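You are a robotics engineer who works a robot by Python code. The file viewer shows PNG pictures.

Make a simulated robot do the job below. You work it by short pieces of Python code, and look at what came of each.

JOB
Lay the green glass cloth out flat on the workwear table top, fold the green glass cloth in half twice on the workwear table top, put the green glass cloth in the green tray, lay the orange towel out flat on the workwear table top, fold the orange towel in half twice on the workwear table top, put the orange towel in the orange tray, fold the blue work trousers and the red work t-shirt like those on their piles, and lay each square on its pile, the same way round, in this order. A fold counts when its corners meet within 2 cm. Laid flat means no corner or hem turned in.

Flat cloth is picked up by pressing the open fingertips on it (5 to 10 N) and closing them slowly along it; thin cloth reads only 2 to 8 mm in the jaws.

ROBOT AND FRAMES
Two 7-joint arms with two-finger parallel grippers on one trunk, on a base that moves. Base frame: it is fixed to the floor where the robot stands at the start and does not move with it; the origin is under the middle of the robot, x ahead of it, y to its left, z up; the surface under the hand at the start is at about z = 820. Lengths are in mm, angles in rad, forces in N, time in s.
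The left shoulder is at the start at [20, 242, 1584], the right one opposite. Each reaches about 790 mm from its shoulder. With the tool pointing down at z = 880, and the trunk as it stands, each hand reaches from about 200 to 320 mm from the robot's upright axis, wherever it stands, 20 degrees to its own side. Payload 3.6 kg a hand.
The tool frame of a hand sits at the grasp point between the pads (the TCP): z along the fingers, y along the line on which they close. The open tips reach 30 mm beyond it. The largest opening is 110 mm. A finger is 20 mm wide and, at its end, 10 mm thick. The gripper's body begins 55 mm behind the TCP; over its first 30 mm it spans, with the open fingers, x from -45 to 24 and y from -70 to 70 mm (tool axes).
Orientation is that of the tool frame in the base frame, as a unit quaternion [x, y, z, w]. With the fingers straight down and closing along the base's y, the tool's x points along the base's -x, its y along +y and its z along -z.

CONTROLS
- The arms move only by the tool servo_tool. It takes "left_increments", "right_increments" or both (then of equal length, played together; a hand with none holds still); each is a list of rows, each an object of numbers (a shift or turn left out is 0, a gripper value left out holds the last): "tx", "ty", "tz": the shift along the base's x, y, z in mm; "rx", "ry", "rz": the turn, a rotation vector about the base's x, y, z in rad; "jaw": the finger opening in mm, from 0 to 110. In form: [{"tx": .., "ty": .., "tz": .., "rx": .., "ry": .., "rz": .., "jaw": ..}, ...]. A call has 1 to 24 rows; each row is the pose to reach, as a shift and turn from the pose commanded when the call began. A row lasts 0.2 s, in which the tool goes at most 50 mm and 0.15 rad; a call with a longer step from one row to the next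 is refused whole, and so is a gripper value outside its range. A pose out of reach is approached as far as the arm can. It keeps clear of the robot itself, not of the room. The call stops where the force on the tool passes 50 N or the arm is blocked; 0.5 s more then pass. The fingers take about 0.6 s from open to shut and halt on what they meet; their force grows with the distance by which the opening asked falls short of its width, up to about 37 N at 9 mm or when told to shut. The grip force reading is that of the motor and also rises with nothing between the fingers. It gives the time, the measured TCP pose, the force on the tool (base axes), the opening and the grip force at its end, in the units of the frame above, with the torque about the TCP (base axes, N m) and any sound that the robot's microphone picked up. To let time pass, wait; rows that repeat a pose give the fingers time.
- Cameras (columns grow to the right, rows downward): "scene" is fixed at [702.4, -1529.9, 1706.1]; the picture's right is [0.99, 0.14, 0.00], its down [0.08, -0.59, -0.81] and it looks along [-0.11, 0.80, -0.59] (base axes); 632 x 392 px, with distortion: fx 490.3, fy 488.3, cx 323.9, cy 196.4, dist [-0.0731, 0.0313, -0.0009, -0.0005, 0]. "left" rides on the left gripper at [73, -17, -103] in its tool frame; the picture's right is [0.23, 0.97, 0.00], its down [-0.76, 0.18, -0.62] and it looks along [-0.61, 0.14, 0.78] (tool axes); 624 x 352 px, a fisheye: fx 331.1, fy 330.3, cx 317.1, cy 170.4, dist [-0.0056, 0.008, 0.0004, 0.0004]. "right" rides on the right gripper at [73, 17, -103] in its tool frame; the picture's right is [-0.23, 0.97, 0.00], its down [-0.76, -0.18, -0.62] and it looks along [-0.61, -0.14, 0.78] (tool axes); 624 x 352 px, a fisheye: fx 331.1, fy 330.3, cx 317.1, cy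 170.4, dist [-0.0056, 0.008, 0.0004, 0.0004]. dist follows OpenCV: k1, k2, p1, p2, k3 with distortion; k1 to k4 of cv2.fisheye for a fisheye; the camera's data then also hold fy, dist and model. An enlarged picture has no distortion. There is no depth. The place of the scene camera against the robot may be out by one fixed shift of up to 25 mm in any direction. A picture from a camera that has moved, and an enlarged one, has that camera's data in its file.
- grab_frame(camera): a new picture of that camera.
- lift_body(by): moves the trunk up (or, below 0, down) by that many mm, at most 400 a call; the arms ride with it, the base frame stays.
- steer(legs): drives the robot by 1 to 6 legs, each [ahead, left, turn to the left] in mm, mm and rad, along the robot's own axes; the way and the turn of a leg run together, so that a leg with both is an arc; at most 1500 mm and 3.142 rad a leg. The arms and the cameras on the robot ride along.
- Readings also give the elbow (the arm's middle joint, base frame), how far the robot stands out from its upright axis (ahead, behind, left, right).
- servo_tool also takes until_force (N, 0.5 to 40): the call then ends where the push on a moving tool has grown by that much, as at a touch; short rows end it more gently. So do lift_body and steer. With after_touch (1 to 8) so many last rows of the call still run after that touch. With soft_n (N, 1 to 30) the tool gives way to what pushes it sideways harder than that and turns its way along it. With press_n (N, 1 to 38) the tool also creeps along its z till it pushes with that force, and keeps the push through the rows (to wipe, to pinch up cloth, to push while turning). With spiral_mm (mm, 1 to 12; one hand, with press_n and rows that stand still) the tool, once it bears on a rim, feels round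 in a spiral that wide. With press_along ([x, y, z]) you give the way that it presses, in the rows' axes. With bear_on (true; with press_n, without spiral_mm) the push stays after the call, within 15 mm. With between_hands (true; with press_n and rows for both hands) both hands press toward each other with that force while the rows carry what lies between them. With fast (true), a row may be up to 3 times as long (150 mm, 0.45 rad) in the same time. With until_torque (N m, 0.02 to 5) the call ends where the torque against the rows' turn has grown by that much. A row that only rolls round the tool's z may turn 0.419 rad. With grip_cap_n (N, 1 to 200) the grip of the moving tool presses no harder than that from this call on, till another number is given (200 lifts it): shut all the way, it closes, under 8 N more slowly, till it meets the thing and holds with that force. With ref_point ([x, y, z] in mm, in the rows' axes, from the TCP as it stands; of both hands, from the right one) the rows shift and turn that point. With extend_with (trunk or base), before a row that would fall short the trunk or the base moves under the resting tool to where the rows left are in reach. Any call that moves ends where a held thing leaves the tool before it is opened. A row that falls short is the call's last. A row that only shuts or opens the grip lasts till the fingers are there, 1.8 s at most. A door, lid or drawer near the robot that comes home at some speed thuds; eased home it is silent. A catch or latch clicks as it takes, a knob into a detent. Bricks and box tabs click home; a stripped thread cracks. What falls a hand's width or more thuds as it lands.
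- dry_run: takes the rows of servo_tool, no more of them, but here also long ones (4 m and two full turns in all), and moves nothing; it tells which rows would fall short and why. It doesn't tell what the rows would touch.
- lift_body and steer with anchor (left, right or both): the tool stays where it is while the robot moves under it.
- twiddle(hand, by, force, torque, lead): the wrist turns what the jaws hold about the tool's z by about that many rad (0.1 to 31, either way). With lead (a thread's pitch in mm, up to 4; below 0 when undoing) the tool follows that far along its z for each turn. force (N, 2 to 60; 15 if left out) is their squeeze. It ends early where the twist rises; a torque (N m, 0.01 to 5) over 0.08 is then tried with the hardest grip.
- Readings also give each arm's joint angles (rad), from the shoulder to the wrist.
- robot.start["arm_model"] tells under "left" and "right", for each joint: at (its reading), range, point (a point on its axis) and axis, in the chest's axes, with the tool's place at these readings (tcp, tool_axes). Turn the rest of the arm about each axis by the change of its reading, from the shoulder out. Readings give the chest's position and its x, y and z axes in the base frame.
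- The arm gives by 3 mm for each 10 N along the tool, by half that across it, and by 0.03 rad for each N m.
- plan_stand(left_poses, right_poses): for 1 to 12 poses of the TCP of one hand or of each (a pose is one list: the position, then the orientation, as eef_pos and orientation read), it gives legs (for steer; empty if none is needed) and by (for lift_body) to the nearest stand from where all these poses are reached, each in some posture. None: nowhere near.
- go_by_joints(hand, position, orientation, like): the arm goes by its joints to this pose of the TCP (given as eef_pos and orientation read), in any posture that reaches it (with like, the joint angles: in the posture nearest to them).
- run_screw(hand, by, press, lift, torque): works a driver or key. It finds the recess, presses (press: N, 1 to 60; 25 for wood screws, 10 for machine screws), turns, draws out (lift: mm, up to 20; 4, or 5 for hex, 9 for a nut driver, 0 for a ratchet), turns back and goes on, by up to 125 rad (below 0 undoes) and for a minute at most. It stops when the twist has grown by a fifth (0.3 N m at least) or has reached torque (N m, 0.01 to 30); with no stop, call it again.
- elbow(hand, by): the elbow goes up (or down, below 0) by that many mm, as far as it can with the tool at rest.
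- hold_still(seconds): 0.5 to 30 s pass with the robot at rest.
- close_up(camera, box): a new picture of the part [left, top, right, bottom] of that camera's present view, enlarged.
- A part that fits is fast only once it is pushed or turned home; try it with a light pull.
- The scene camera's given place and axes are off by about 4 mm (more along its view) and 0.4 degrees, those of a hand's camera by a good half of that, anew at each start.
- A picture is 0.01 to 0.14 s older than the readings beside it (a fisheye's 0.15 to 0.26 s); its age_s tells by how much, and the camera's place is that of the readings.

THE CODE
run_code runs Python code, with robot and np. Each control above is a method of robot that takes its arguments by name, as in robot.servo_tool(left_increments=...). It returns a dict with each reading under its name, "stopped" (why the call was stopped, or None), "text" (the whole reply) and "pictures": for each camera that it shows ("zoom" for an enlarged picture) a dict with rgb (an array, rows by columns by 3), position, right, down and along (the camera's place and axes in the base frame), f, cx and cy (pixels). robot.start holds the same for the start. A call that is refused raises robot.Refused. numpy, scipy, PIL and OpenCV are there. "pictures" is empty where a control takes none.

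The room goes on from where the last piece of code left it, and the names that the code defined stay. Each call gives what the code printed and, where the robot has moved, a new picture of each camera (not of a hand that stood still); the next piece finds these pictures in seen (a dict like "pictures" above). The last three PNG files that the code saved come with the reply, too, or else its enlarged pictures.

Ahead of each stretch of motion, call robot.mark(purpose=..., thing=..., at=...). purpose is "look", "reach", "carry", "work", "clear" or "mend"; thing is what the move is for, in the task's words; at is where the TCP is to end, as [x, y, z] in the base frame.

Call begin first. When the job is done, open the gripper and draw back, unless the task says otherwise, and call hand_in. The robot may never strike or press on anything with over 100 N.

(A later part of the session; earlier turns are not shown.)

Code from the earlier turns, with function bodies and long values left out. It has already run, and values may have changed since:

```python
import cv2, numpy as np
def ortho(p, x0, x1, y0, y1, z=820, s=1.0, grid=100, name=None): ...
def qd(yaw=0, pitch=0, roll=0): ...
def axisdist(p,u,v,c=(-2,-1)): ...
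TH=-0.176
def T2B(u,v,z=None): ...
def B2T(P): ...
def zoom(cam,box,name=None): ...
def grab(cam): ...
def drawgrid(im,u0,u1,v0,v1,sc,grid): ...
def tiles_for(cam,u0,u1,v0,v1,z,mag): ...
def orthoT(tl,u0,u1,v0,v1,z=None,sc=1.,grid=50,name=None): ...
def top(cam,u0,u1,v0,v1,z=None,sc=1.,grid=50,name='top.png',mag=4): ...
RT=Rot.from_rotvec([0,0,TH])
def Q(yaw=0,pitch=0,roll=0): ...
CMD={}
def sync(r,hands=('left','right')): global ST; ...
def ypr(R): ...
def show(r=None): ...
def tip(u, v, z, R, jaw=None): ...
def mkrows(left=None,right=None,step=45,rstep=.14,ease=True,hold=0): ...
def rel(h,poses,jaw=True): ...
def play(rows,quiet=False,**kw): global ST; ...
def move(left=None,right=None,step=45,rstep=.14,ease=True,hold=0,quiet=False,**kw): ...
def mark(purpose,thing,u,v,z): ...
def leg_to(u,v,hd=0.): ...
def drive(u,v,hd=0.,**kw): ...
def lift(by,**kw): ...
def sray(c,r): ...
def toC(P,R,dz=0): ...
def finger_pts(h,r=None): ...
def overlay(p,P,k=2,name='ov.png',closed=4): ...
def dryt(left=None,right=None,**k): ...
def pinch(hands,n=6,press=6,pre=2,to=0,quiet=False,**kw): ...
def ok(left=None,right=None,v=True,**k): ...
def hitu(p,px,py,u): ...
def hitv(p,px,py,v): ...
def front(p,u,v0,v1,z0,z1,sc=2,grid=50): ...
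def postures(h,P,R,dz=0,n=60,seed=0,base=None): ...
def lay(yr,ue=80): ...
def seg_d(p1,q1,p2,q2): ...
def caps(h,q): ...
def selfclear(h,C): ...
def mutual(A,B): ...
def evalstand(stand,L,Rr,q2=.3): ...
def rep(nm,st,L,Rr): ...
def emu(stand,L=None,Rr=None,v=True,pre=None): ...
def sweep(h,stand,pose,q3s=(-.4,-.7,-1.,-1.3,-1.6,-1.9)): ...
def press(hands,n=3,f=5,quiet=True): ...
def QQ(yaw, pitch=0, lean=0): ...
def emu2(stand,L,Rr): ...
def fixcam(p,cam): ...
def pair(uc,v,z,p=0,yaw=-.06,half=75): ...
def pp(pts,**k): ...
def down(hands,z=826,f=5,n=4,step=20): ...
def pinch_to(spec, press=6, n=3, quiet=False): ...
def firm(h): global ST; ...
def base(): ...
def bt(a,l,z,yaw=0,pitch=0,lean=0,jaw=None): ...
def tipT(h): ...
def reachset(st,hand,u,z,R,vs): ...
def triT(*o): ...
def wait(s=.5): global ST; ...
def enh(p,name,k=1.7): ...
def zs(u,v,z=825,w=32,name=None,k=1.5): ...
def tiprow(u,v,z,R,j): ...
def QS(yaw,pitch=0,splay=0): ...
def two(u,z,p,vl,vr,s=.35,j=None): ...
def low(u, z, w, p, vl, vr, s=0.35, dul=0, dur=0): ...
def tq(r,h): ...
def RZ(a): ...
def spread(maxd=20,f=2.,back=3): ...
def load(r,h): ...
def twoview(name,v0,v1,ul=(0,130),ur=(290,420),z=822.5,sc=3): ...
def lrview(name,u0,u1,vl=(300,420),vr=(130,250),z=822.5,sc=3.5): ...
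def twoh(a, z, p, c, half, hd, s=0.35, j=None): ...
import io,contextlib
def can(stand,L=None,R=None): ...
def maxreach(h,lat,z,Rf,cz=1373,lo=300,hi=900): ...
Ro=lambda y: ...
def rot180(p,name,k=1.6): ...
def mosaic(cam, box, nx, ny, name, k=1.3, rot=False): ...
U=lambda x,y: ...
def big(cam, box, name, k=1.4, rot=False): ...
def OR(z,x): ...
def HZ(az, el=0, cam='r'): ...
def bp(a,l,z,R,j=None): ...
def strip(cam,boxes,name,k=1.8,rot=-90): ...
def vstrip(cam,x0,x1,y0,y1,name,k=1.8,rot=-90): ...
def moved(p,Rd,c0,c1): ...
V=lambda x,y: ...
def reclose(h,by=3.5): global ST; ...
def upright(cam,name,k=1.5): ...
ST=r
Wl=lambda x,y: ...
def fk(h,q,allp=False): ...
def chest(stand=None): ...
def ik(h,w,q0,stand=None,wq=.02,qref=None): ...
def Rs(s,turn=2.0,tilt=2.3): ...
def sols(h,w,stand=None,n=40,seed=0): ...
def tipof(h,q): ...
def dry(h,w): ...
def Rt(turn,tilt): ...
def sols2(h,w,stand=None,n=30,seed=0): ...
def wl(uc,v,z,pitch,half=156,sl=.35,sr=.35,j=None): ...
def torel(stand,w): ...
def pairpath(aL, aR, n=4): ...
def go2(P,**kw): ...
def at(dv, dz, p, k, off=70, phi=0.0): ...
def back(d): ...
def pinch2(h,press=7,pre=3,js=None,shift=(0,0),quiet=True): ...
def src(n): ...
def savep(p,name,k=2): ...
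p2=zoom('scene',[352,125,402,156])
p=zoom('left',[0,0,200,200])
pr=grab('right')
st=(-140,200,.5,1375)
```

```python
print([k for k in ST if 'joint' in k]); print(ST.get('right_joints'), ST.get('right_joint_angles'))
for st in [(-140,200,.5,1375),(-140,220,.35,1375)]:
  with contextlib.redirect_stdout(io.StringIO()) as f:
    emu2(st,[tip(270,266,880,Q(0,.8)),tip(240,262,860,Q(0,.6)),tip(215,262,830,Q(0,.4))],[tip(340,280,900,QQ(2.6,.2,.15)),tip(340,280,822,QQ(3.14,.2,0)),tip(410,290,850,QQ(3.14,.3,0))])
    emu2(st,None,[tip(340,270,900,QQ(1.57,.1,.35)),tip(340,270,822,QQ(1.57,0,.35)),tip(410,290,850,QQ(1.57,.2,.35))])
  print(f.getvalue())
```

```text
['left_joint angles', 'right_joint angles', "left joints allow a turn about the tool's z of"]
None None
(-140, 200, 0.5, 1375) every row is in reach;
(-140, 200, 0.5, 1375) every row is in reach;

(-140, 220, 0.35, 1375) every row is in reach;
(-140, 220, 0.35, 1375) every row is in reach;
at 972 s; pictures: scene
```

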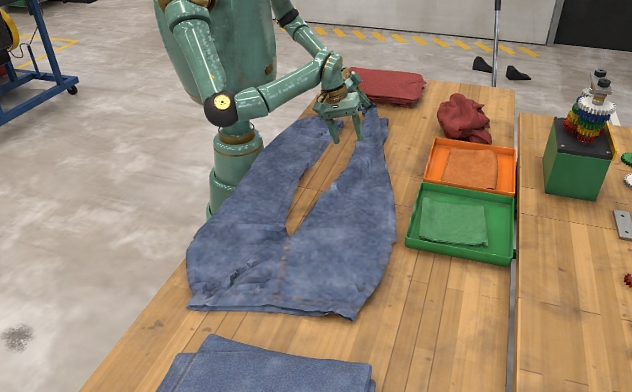

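```python
mark('reach','blue work trousers',340,275,850)
r=drive(-143,220,.35,anchor='left')
wait(.5)
pr=grab('right'); savep(pr,'z1.png',1.6)
p=zoom('scene',[335,80,445,175]); enh(p,'z2.png',1.7)
```

```text
L T [245.8 264.9 902.2] ypr [0.  0.8 0. ] F [ 0.3 -0.5  0.3] w 3.5 gf 36.6 elb [-117.  442. 1071.]
R T [ 352.8  194.1 1029.8] ypr [ 1.93  0.   -0.3 ] F [-0.5 -0.5  0. ] w 60.4 gf 0.1 elb [ 177.  -79. 1154.]
base [-145.3  219.4] 0.362 chest z 1375.9 t 977.1 stopped None
  > stops so far: 1
at 978 s; pictures: scene, right, z1.png, z2.png
```

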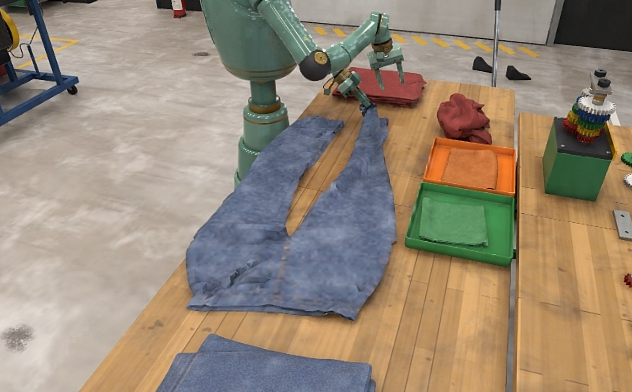

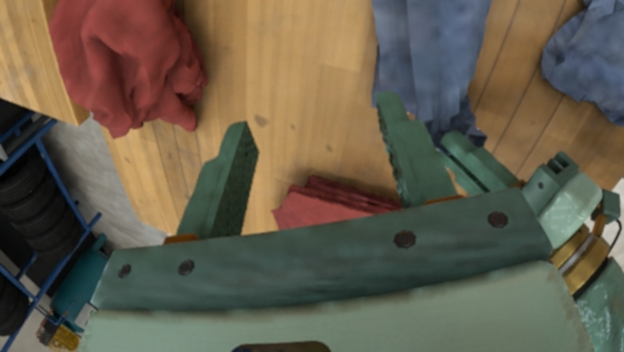

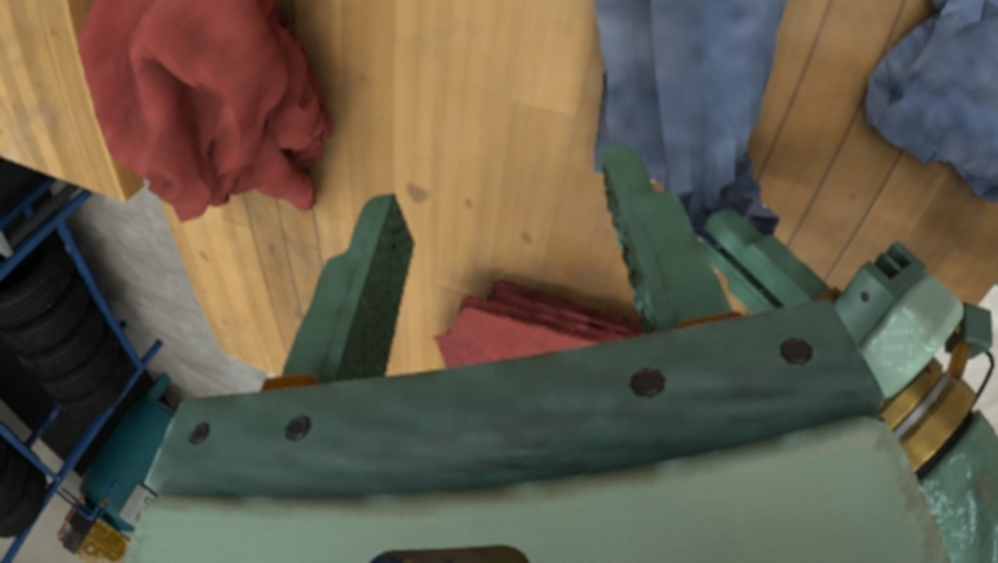

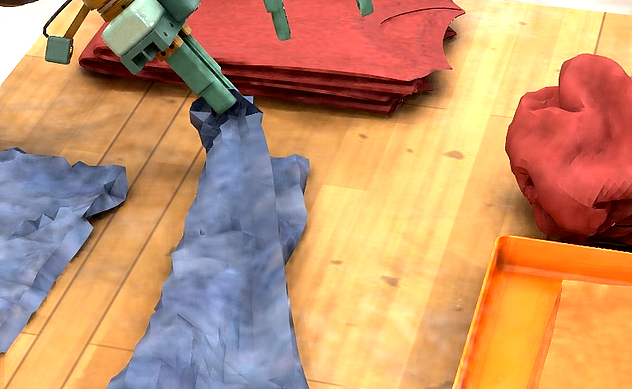

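```python
mark('reach','blue work trousers',340,275,850)
W=[tip(372,235,960,QQ(2.6,.2,.0),60),tip(362,275,900,QQ(3.14,.15,0),60)]
if ok(None,W): r=move(None,W,hold=3)
pr=grab('right'); savep(pr,'z1.png',1.6)
tl=top('right',200,400,130,330,z=826,sc=4,grid=25,name='z2.png',mag=3)
```

```text
L T [246.2 265.1 902.2] ypr [0.  0.8 0. ] F [ 1.1 -0.8 -0.6] w 3.5 gf 37.3 elb [-117.  442. 1071.]
R T [357.4 275.6 931. ] ypr [-3.14 -0.15  0.  ] F [ 0.1  0.  -0.7] w 60.4 gf 0.1 elb [ 198.   23. 1160.]
base [-145.3  219.3] 0.362 chest z 1375.5 t 980.3 stopped None
  > right joints allow a turn about the tool's z of: [4.189, -1.571] | stops so far: 1
at 980 s; pictures: scene, right, z1.png, z2.png
```

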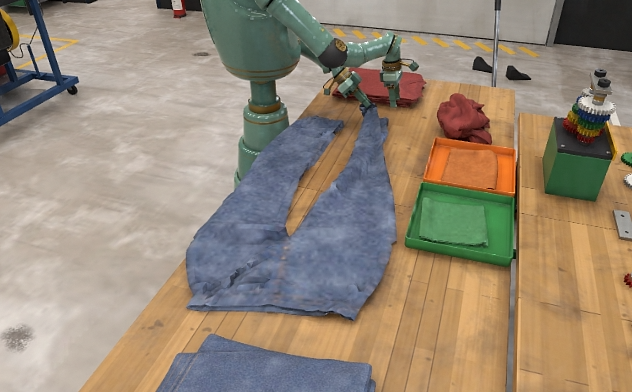

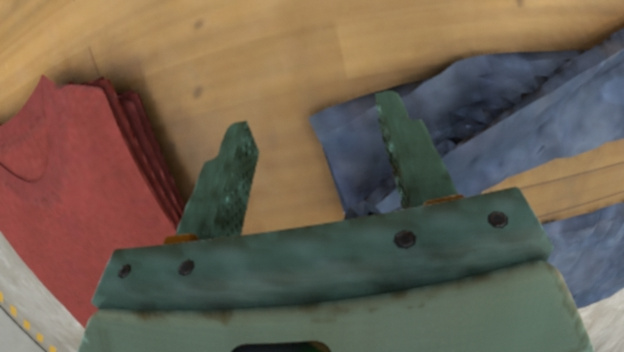

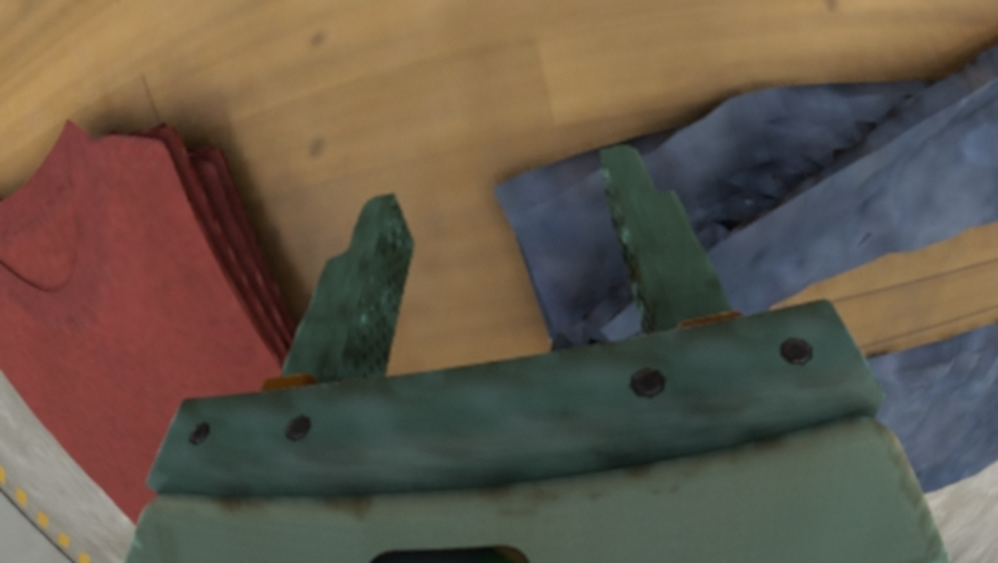

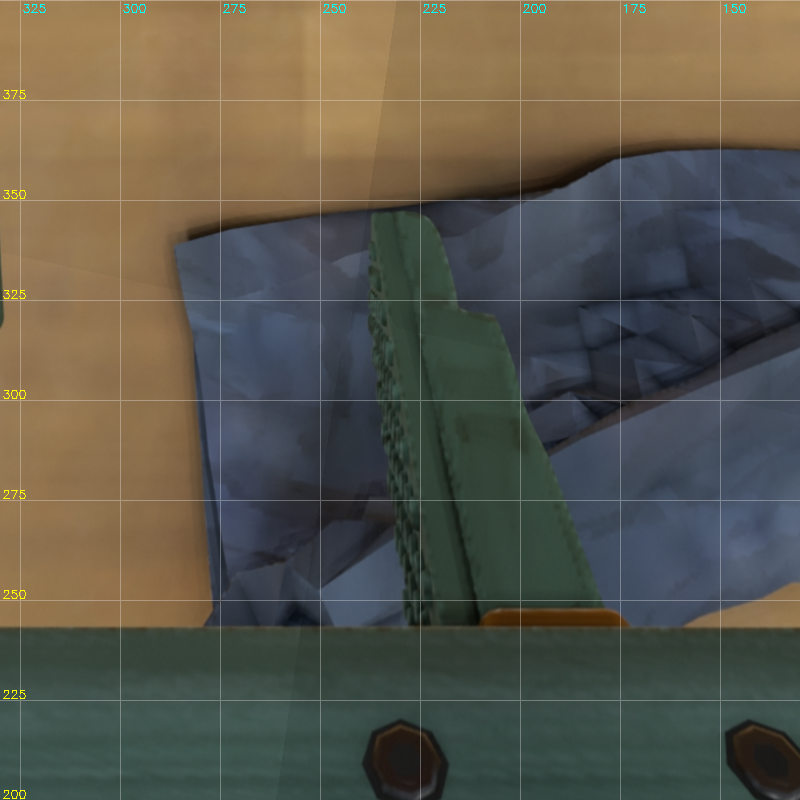

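```python
Rr=QQ(3.14,-.08,-.04)
mark('reach','blue work trousers',326,263,850)
WL=[tip(264,265,872,Q(0,.8)),tip(262,264,868,Q(0,.8))]
WR=[tip(330,264,860,Rr,50),tip(326,263,828,Rr,50)]
if ok(WL,WR):
    r=move(WL,WR,step=30,quiet=True)
    r=pinch2('right',press=7,shift=(0,-6))
    show(r)
```

```text
right: Fz -7.4 y-load -0 tipz 822.41 roll 0.043 w 6.5 gf 18.1
L T [240.1 264.5 888.2] ypr [0.  0.8 0. ] F [ 0.7 -0.6 -0.3] w 3.5 gf 36.8 elb [-121.  439. 1071.]
R T [327.1 259.1 852.3] ypr [3.13 0.07 0.04] F [ 0.4 -0.5  6.4] w 6.5 gf 18.1 elb [ 181.   50. 1145.]
base [-145.3  219.3] 0.362 chest z 1375.2 t 984.3 stopped None
  > right joints allow a turn about the tool's z of: [5.061, -1.222] | stops so far: 1
at 984 s; pictures: scene, right, left
```

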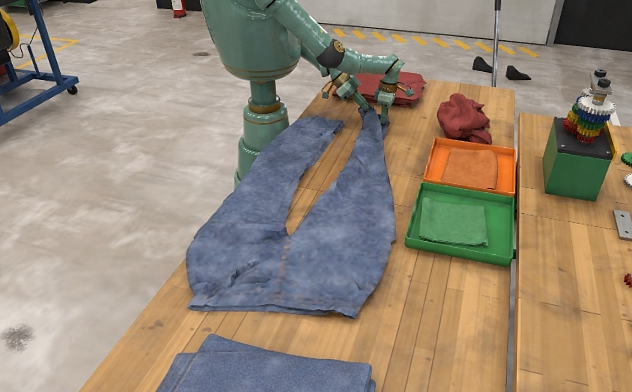

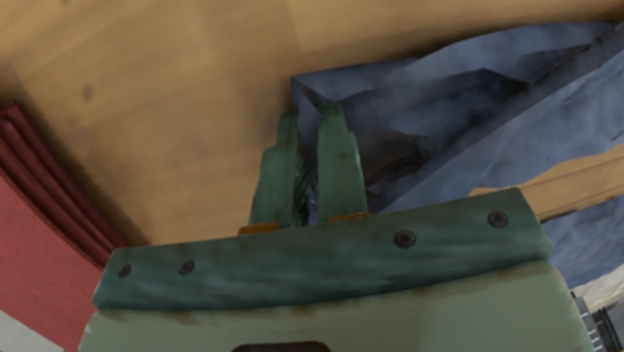

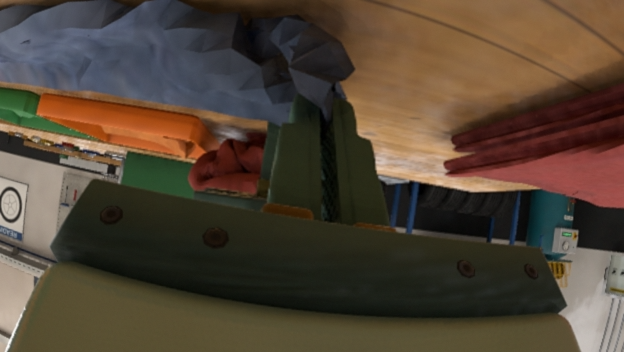

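```python
mark('work','blue work trousers',395,262,930)
WL=[tip(262,262,890,Q(0,1.0)),tip(262,256,925,Q(0,1.25))]
WR=[tip(360,262,865,QQ(3.14,.05,0),0),tip(392,262,915,QQ(3.14,.2,0),0)]
if ok(WL,WR): r=move(WL,WR,step=30,hold=2)
tl=top('scene',-80,560,-860,340,z=826,sc=1.15,name='z1.png')
p=zoom('scene',[335,80,445,175]); enh(p,'z2.png',1.7)
```

```text
!! left off by 6.1 0.016
!! right off by 6.3 0.021
L T [239.1 257.2 936.6] ypr [-0.01  1.27  0.01] F [13.6  0.9  0.7] w 3.7 gf 37.0 elb [-147.  449. 1065.]
R T [382.3 261.9 939.3] ypr [-3.13 -0.18  0.  ] F [-13.7  -1.5  -1.3] w 6.5 gf 18.0 elb [ 206.   15. 1168.]
base [-145.3  219.3] 0.362 chest z 1375.2 t 985.9 stopped None
  > left joints allow a turn about the tool's z of: [5.934, -0.524] | right joints allow a turn about the tool's z of: [4.538, -1.571] | stops so far: 1
at 986 s; pictures: scene, right, left, z1.png, z2.png
```

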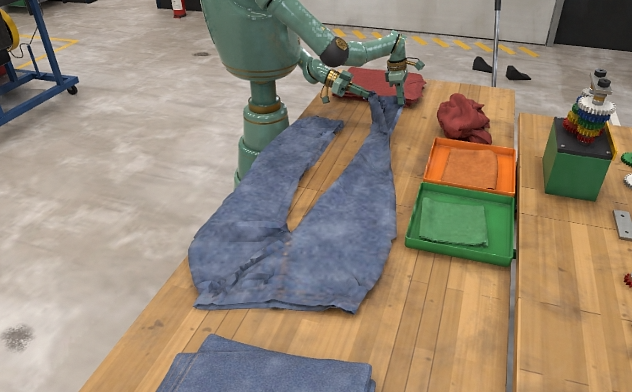

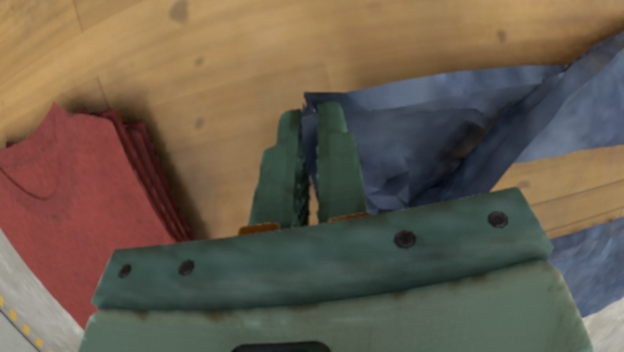

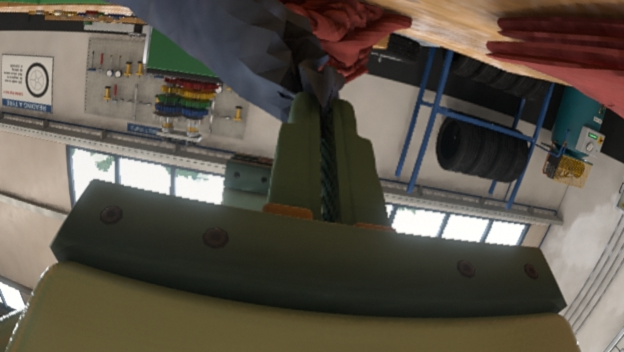

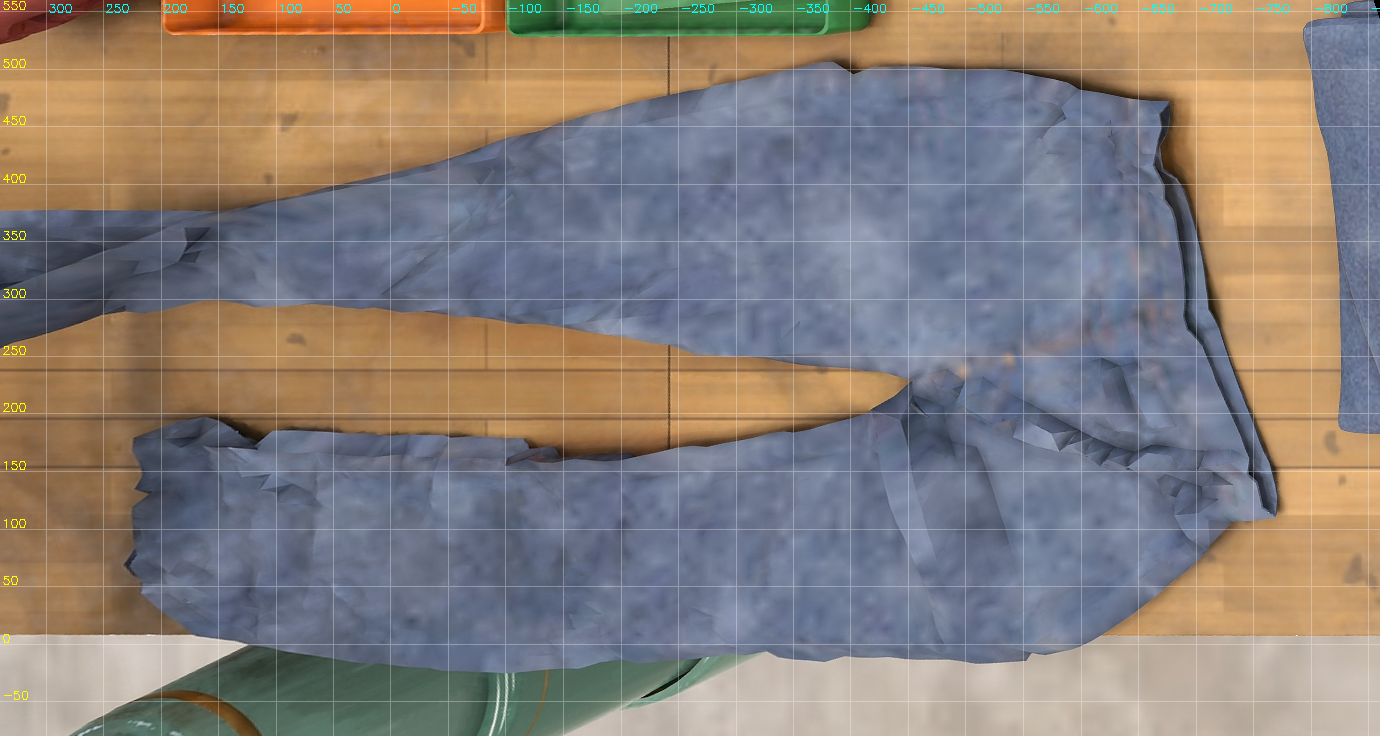

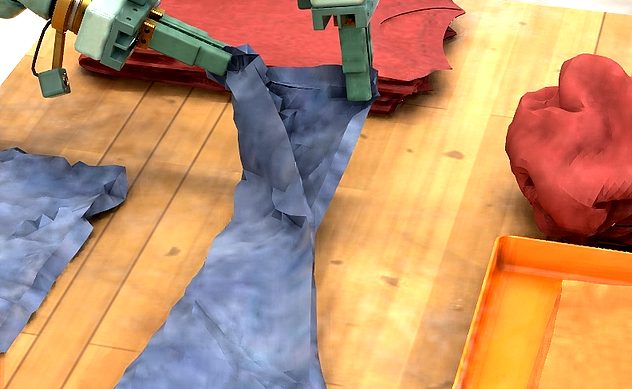

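```python
p=zoom('right',[424,0,624,200]); enh(p,'z1.png',2.0)
p=zoom('right',[290,40,470,220]); enh(p,'z2.png',2.2)
p=zoom('scene',[360,115,410,146]); enh(p,'z3.png',2.0)
```

```text
at 986 s; pictures: z1.png, z2.png, z3.png
```

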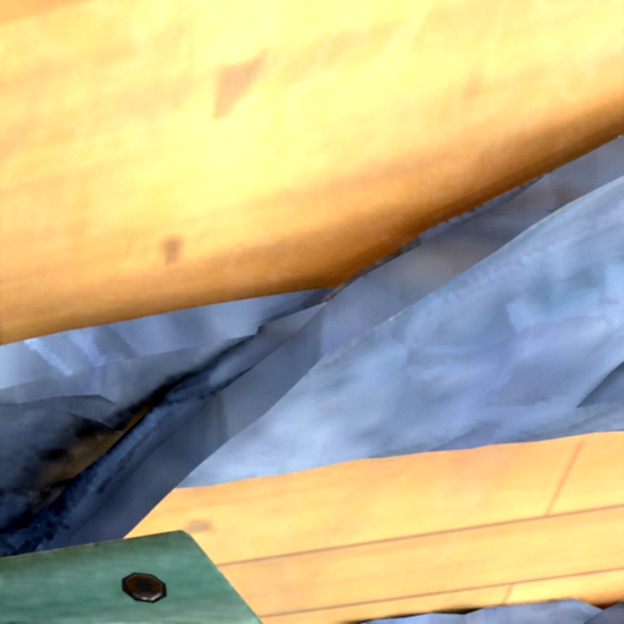

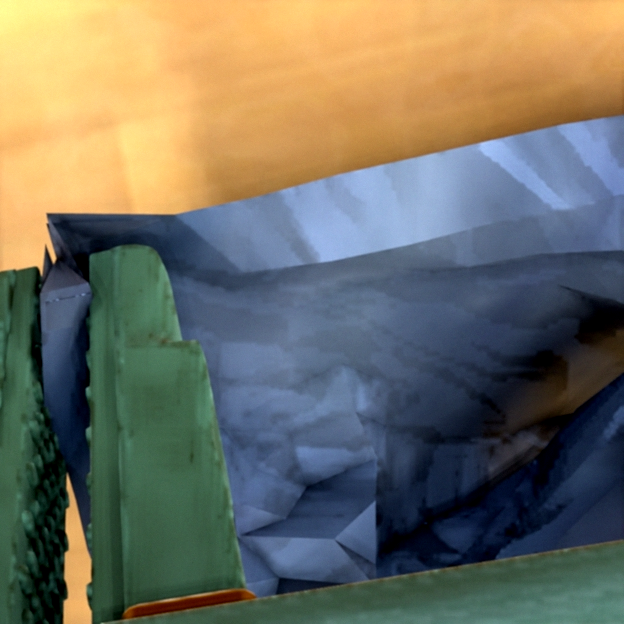

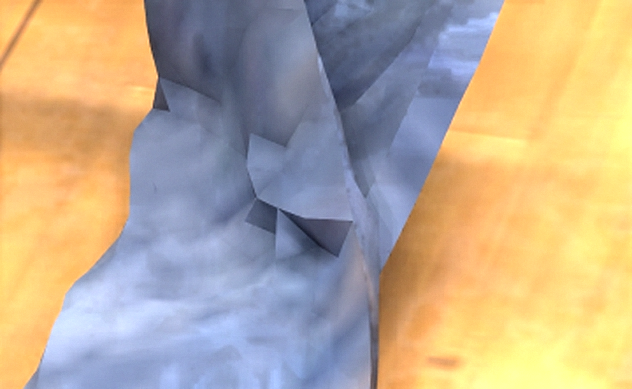

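```python
print(tipT('left'),tipT('right'))
mark('work','blue work trousers',368,300,935)
WL=[tip(262,252,926,Q(0.15,1.25))]
WR=[tip(366,300,912,QQ(3.14+.25,.2,0),0)]
if ok(WL,WR): r=move(WL,WR,step=20,hold=2)
p=zoom('scene',[335,80,445,175]); enh(p,'z2.png',1.7)
tl=top('scene',-80,560,-860,340,z=826,sc=1.15,name='z1.png')
```

```text
[267.72 257.17 927.58] [387.72 261.79 909.79]
L T [231.  249.7 935.6] ypr [ 0.16  1.24 -0.01] F [6.8 2.5 0.6] w 3.7 gf 36.6 elb [-126.  440. 1071.]
R T [362.3 299.1 942.6] ypr [-2.9  -0.2   0.05] F [-6.5 -4.1 -2.1] w 6.5 gf 17.3 elb [ 204.   34. 1168.]
base [-145.3  219.3] 0.362 chest z 1375.0 t 988.0 stopped None
  > left joints allow a turn about the tool's z of: [5.934, 0.0] | right joints allow a turn about the tool's z of: [4.189, -1.396] | stops so far: 1
at 988 s; pictures: scene, right, left, z2.png, z1.png
```

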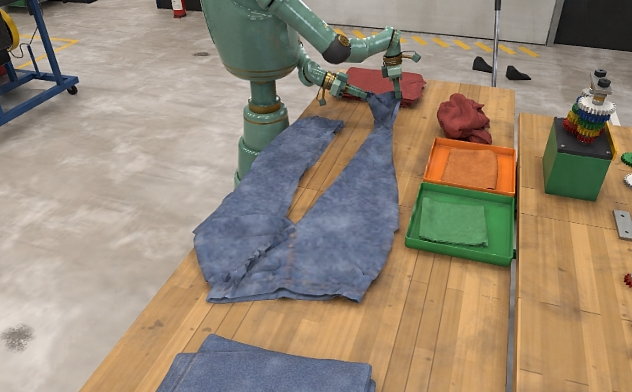

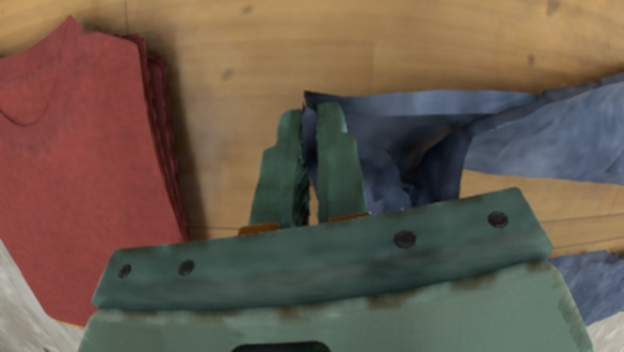

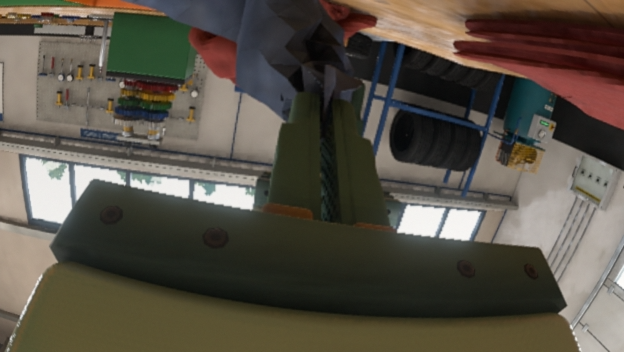

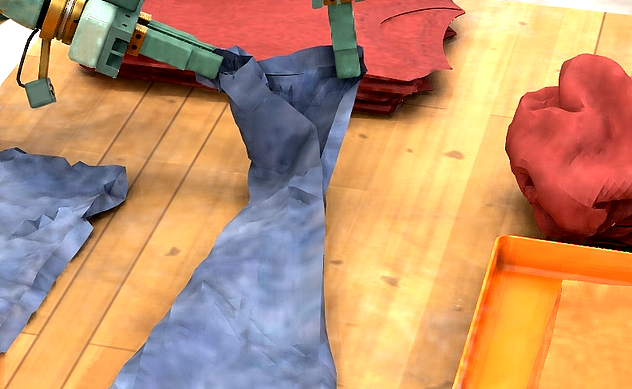

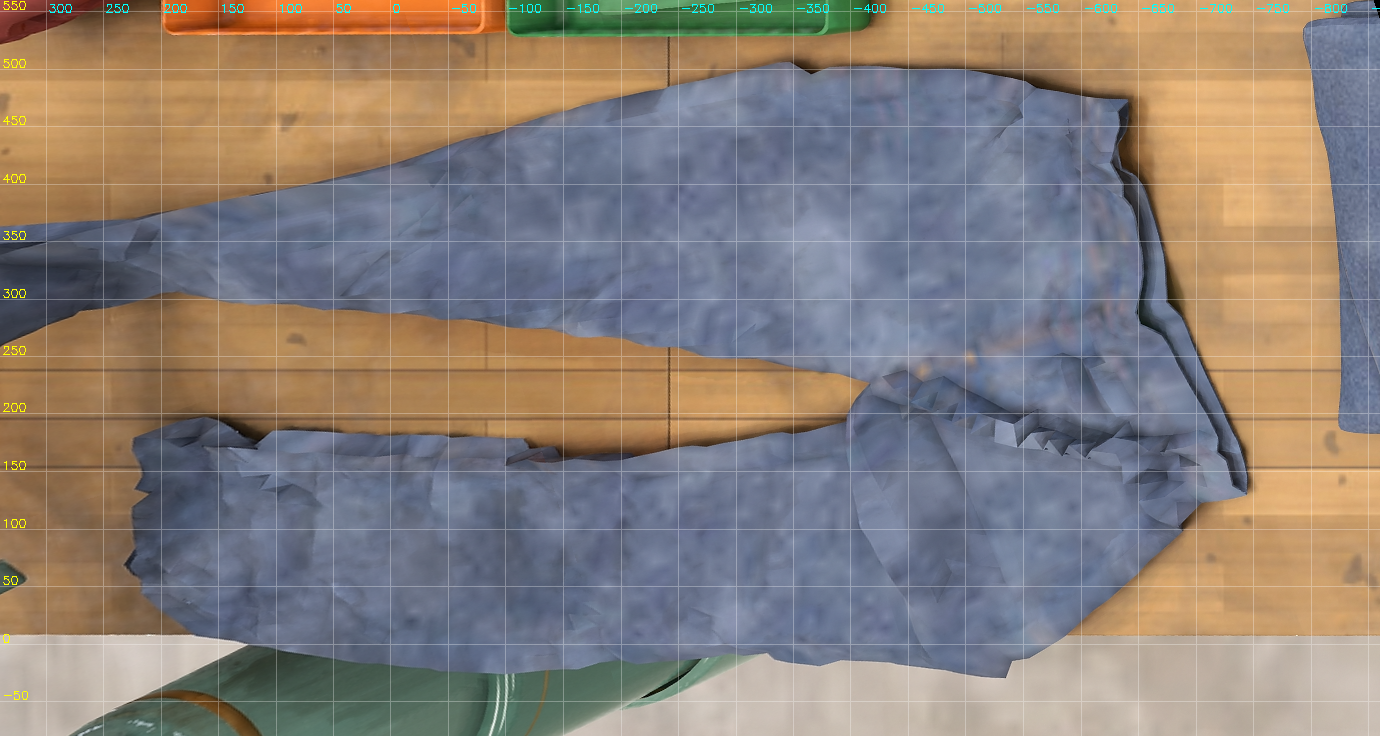

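```python
mark('mend','blue work trousers',300,285,1035)
Rr=CMD['right'][1]
WR=[tip(364,300,912,Rr,34),tip(400,295,960,Rr,40),tip(440,200,1020,QQ(2.7,.3,0),70),tip(420,60,1030,QQ(2.2,.3,0),90)]
WL=[tip(262,252,926,Q(0.15,1.25)),tip(262,256,935,Q(0.15,1.2)),tip(275,272,985,Q(0.15,.8)),tip(295,283,1015,Q(0.15,.3))]
if ok(WL,WR):
    play({'right':[(CMD['right'][0],Rr,34.)]},quiet=True)
    r=move(WL[1:],WR[1:],step=35,hold=3)
p=zoom('scene',[335,60,445,165]); enh(p,'z2.png',1.7)
```

```text
!! left off by 5.5 0.019
L T [ 281.2  281.5 1041.4] ypr [ 0.15  0.28 -0.  ] F [ 0.1 -0.5 -1.2] w 3.5 gf 37.2 elb [   6.  438. 1139.]
R T [ 413.7   60.6 1059.7] ypr [ 2.17 -0.18 -0.25] F [-0.4  0.1 -0.8] w 90.0 gf 0.0 elb [ 181. -167. 1219.]
base [-145.3  219.3] 0.362 chest z 1374.8 t 994.2 stopped None
  > left joints allow a turn about the tool's z of: [4.887, 0.0] | right joints allow a turn about the tool's z of: [3.665, -2.443] | stops so far: 1
at 994 s; pictures: scene, right, left, z2.png
```

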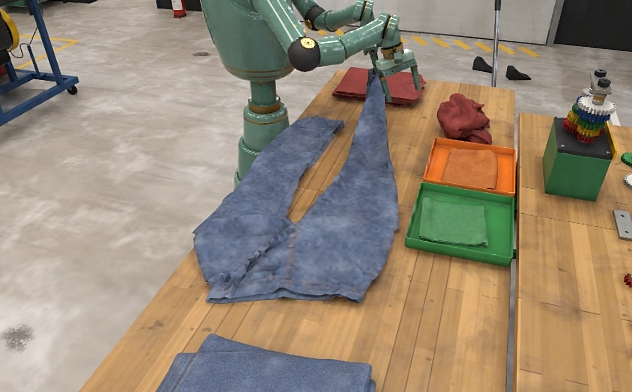

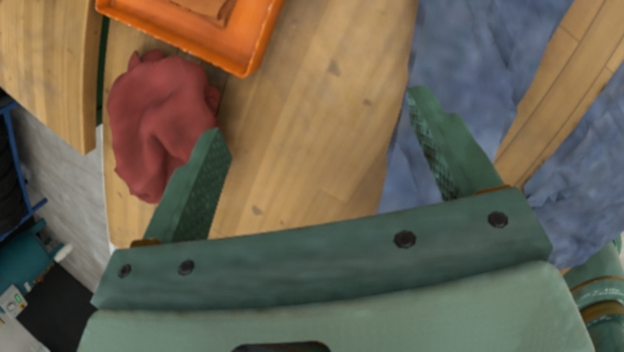

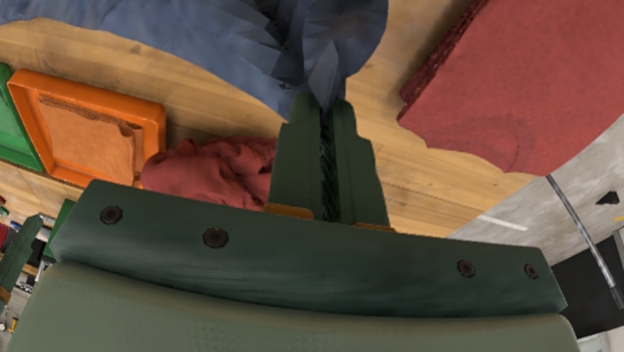

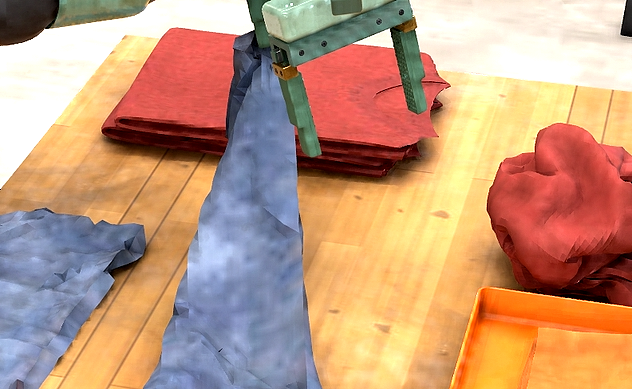

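```python
for st in [(-138,-200,0,1375),(-138,-220,-.05,1375)]:
  with contextlib.redirect_stdout(io.StringIO()) as f:
    emu2(st,[tip(295,283,1015,Q(.15,.3)),tip(300,240,975,Q(.1,.3)),tip(435,262,826,QQ(0.1,.45,0.1))],[tip(440,-560,900,QQ(1.57,.4,-.2)),tip(452,-615,824,QQ(1.57,.5,-.25)),tip(440,-690,824,QQ(1.57,.5,-.25))])
    emu2(st,None,[tip(440,-560,900,QQ(0,.4,-.2)),tip(452,-615,824,QQ(0,.5,-.25)),tip(440,-690,824,QQ(0,.5,-.25))])
  print(f.getvalue())
pl=grab('left'); rot180(pl,'z1.png',1.6)
```

```text
(-138, -200, 0, 1375) every row is in reach;
(-138, -200, 0, 1375) every row is in reach;

(-138, -220, -0.05, 1375) right hand would fall short: row 3 (row 3: the arm is stretched; short by 15.0 mm and 0.0 rad
(-138, -220, -0.05, 1375) right hand would fall short: row 3 (row 3: the arm is stretched; short by 11.0 mm and 0.0 rad
at 994 s; pictures: scene, z1.png
```

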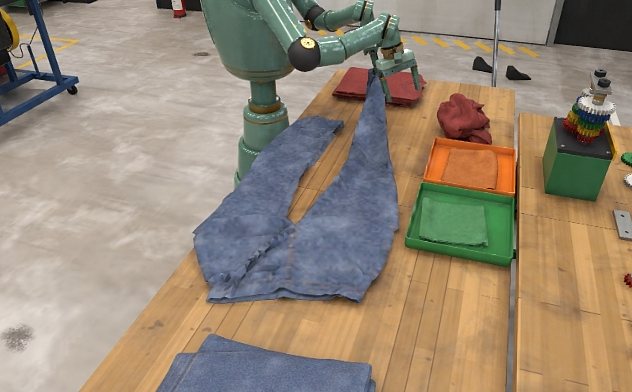

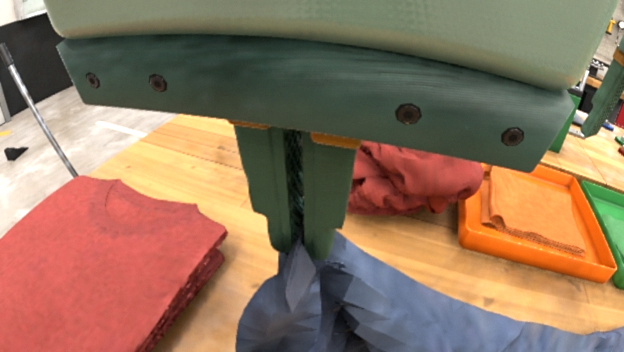

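```python
def legs_via(pts):
    b=list(ST['robot x, y, heading']); out=[]
    for u,v,hd in pts:
        d=T2B(u,v)[:2]-np.array(b[:2]); th=TH+hd-b[2]; a=b[2]+th/2; k=1 if abs(th)<1e-4 else (th/2)/np.sin(th/2)
        out.append([float(k*(np.cos(a)*d[0]+np.sin(a)*d[1])),float(k*(-np.sin(a)*d[0]+np.cos(a)*d[1])),float(th)]); b=[*T2B(u,v)[:2],TH+hd]
    return out
def drive2(pts,**kw):
    r=robot.steer(legs=legs_via(pts),**kw); sync(r); show(r); return r
mark('reach','blue work trousers',440,-605,850)
r=drive2([(-150,5,.18),(-138,-205,0)],anchor='left')
wait(.5)
pr=grab('right'); savep(pr,'z1.png',1.6)
```

```text
L T [ 280.5  282.  1041.1] ypr [0.15 0.28 0.01] F [-0.7 -0.4 -0.8] w 3.5 gf 37.0 elb [ -56.  267. 1167.]
R T [ 329.7 -550.4 1062.3] ypr [ 1.82 -0.19 -0.26] F [-0.1  0.1  0.6] w 90.0 gf 0.0 elb [  29. -683. 1218.]
base [-136.8 -206. ] -0.001 chest z 1376.4 t 1003.9 stopped None
  > stops so far: 1
at 1005 s; pictures: scene, right, z1.png
```

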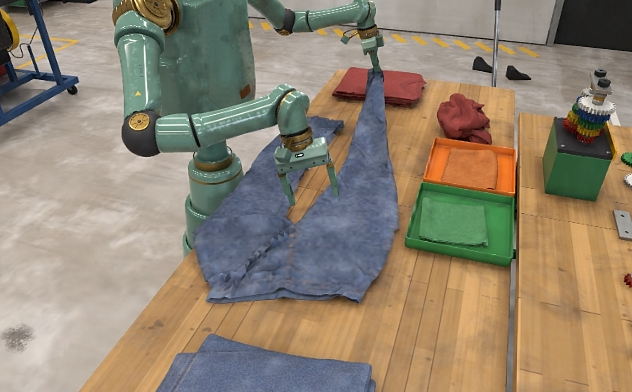

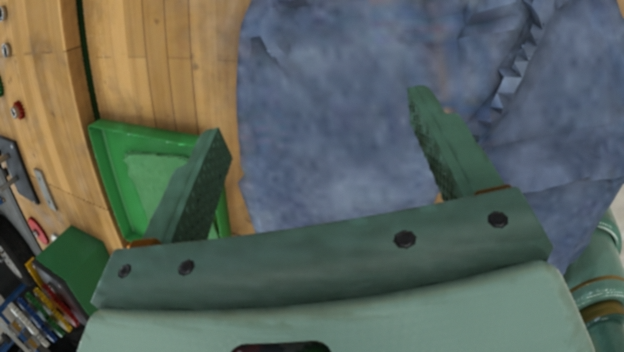

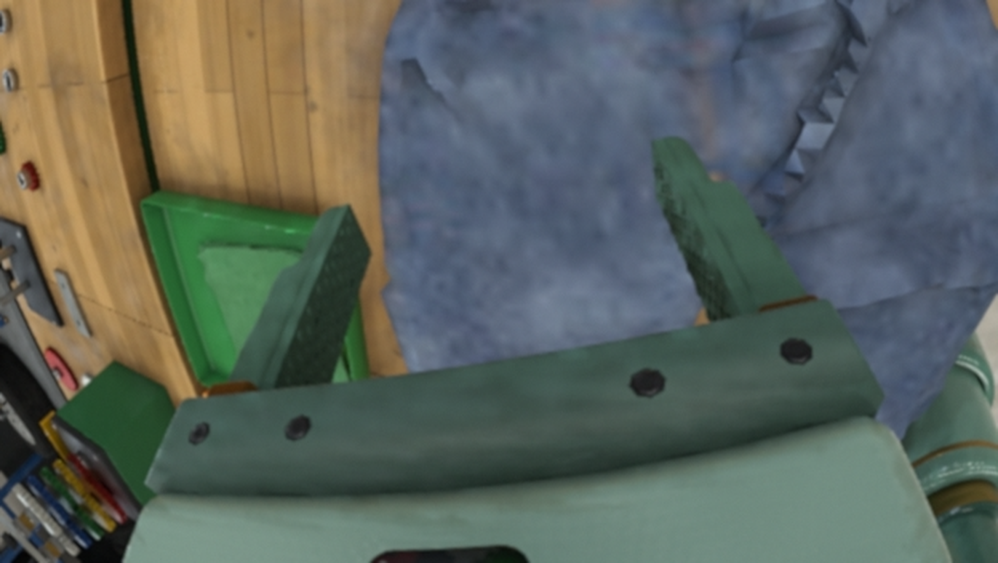

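```python
Rr=QQ(1.57,.45,-.25)
WR=[tip(430,-600,900,QQ(1.65,.4,-.15),10),tip(448,-612,836,Rr,4)]
if ok(None,WR):
    r=move(None,WR,quiet=True)
    r=press(['right'],n=4,f=9); print(load(r,'right'))
    t=tipT('right'); print(t)
    p,R=CMD['right']
    WR=[(p+RT.apply([-6,-35,0]),R,None),(p+RT.apply([-14,-72,0]),R,None)]
    WL=[tip(297,262,998,Q(.12,.3)),tip(305,240,978,Q(.1,.3))]
    mark('mend','blue work trousers',425,-680,850)
    if ok(WL,WR): r=move(WL,WR,step=15,hold=1)
tl=top('scene',-80,560,-860,340,z=826,sc=1.15,name='z1.png')
```

```text
right: Fz -2.6 y-load 33 tipz 831.13 roll -0.425 w 3.9
[ 452.22 -615.18  831.13]
L T [ 293.9  238.2 1008.3] ypr [ 0.1  0.3 -0. ] F [ 0.6 -0.9 -1.9] w 3.7 gf 37.7 elb [ -49.  244. 1147.]
R T [ 427.  -679.3  857.2] ypr [ 1.57 -0.24 -0.45] F [0.8 3.8 6.7] w 4.2 gf 0.1 elb [ 115. -558. 1183.]
base [-136.8 -205.9] -0.001 chest z 1375.6 t 1010.0 stopped None
  > left joints allow a turn about the tool's z of: [3.84, -4.712] | right joints allow a turn about the tool's z of: [4.712, -1.396] | stops so far: 1
at 1010 s; pictures: scene, right, left, z1.png
```

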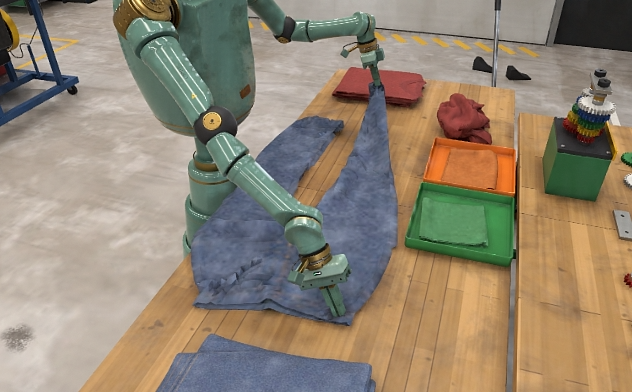

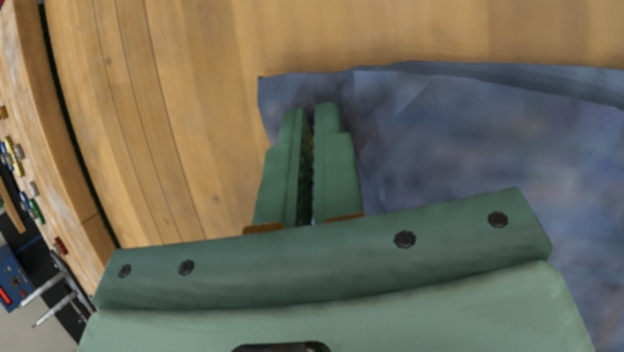

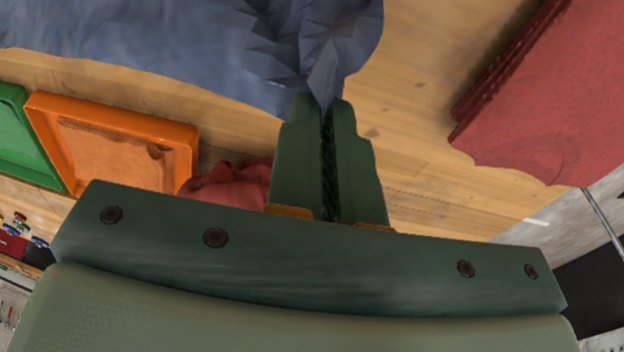

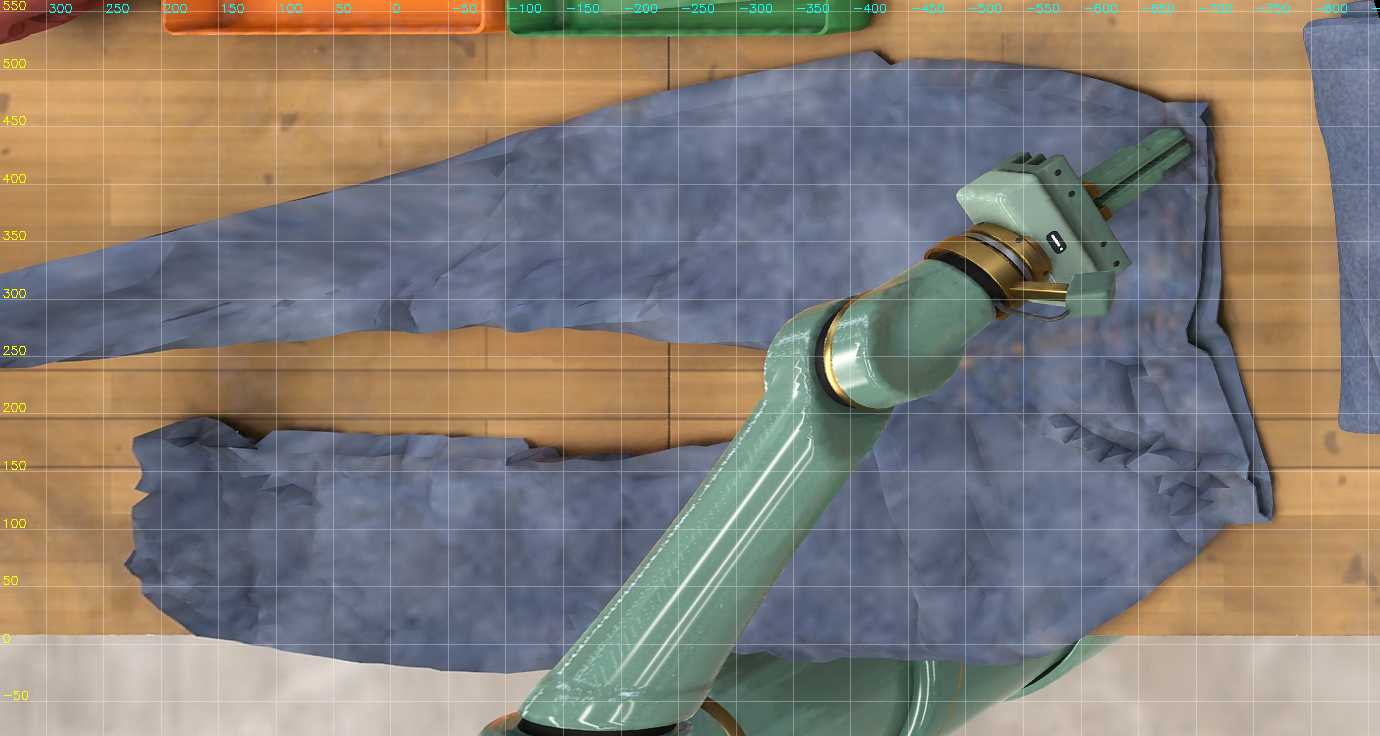

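```python
mark('mend','blue work trousers',400,268,890)
WL=[tip(300,250,930,Q(.1,.2)),tip(350,262,895,Q(.1,.25)),tip(410,268,865,QQ(.1,.35,.1))]
if ok(WL): r=move(WL,step=25,hold=2)
p=zoom('scene',[335,80,445,175]); enh(p,'z2.png',1.7)
tl=top('scene',-80,560,-860,380,z=826,sc=1.15,name='z1.png')
```

```text
L T [398.3 267.  891.4] ypr [0.07 0.36 0.07] F [-0.3 -0.9  0.1] w 3.6 gf 37.3 elb [  65.  179. 1155.]
R T [ 426.8 -678.9  857. ] ypr [ 1.57 -0.24 -0.45] F [-1.3  2.4  6.5] w 3.7 gf 0.0 elb [ 119. -558. 1186.]
base [-136.8 -205.9] -0.001 chest z 1375.6 t 1012.5 stopped None
  > left joints allow a turn about the tool's z of: [3.316, -3.84] | stops so far: 1
at 1012 s; pictures: scene, left, z2.png, z1.png
```

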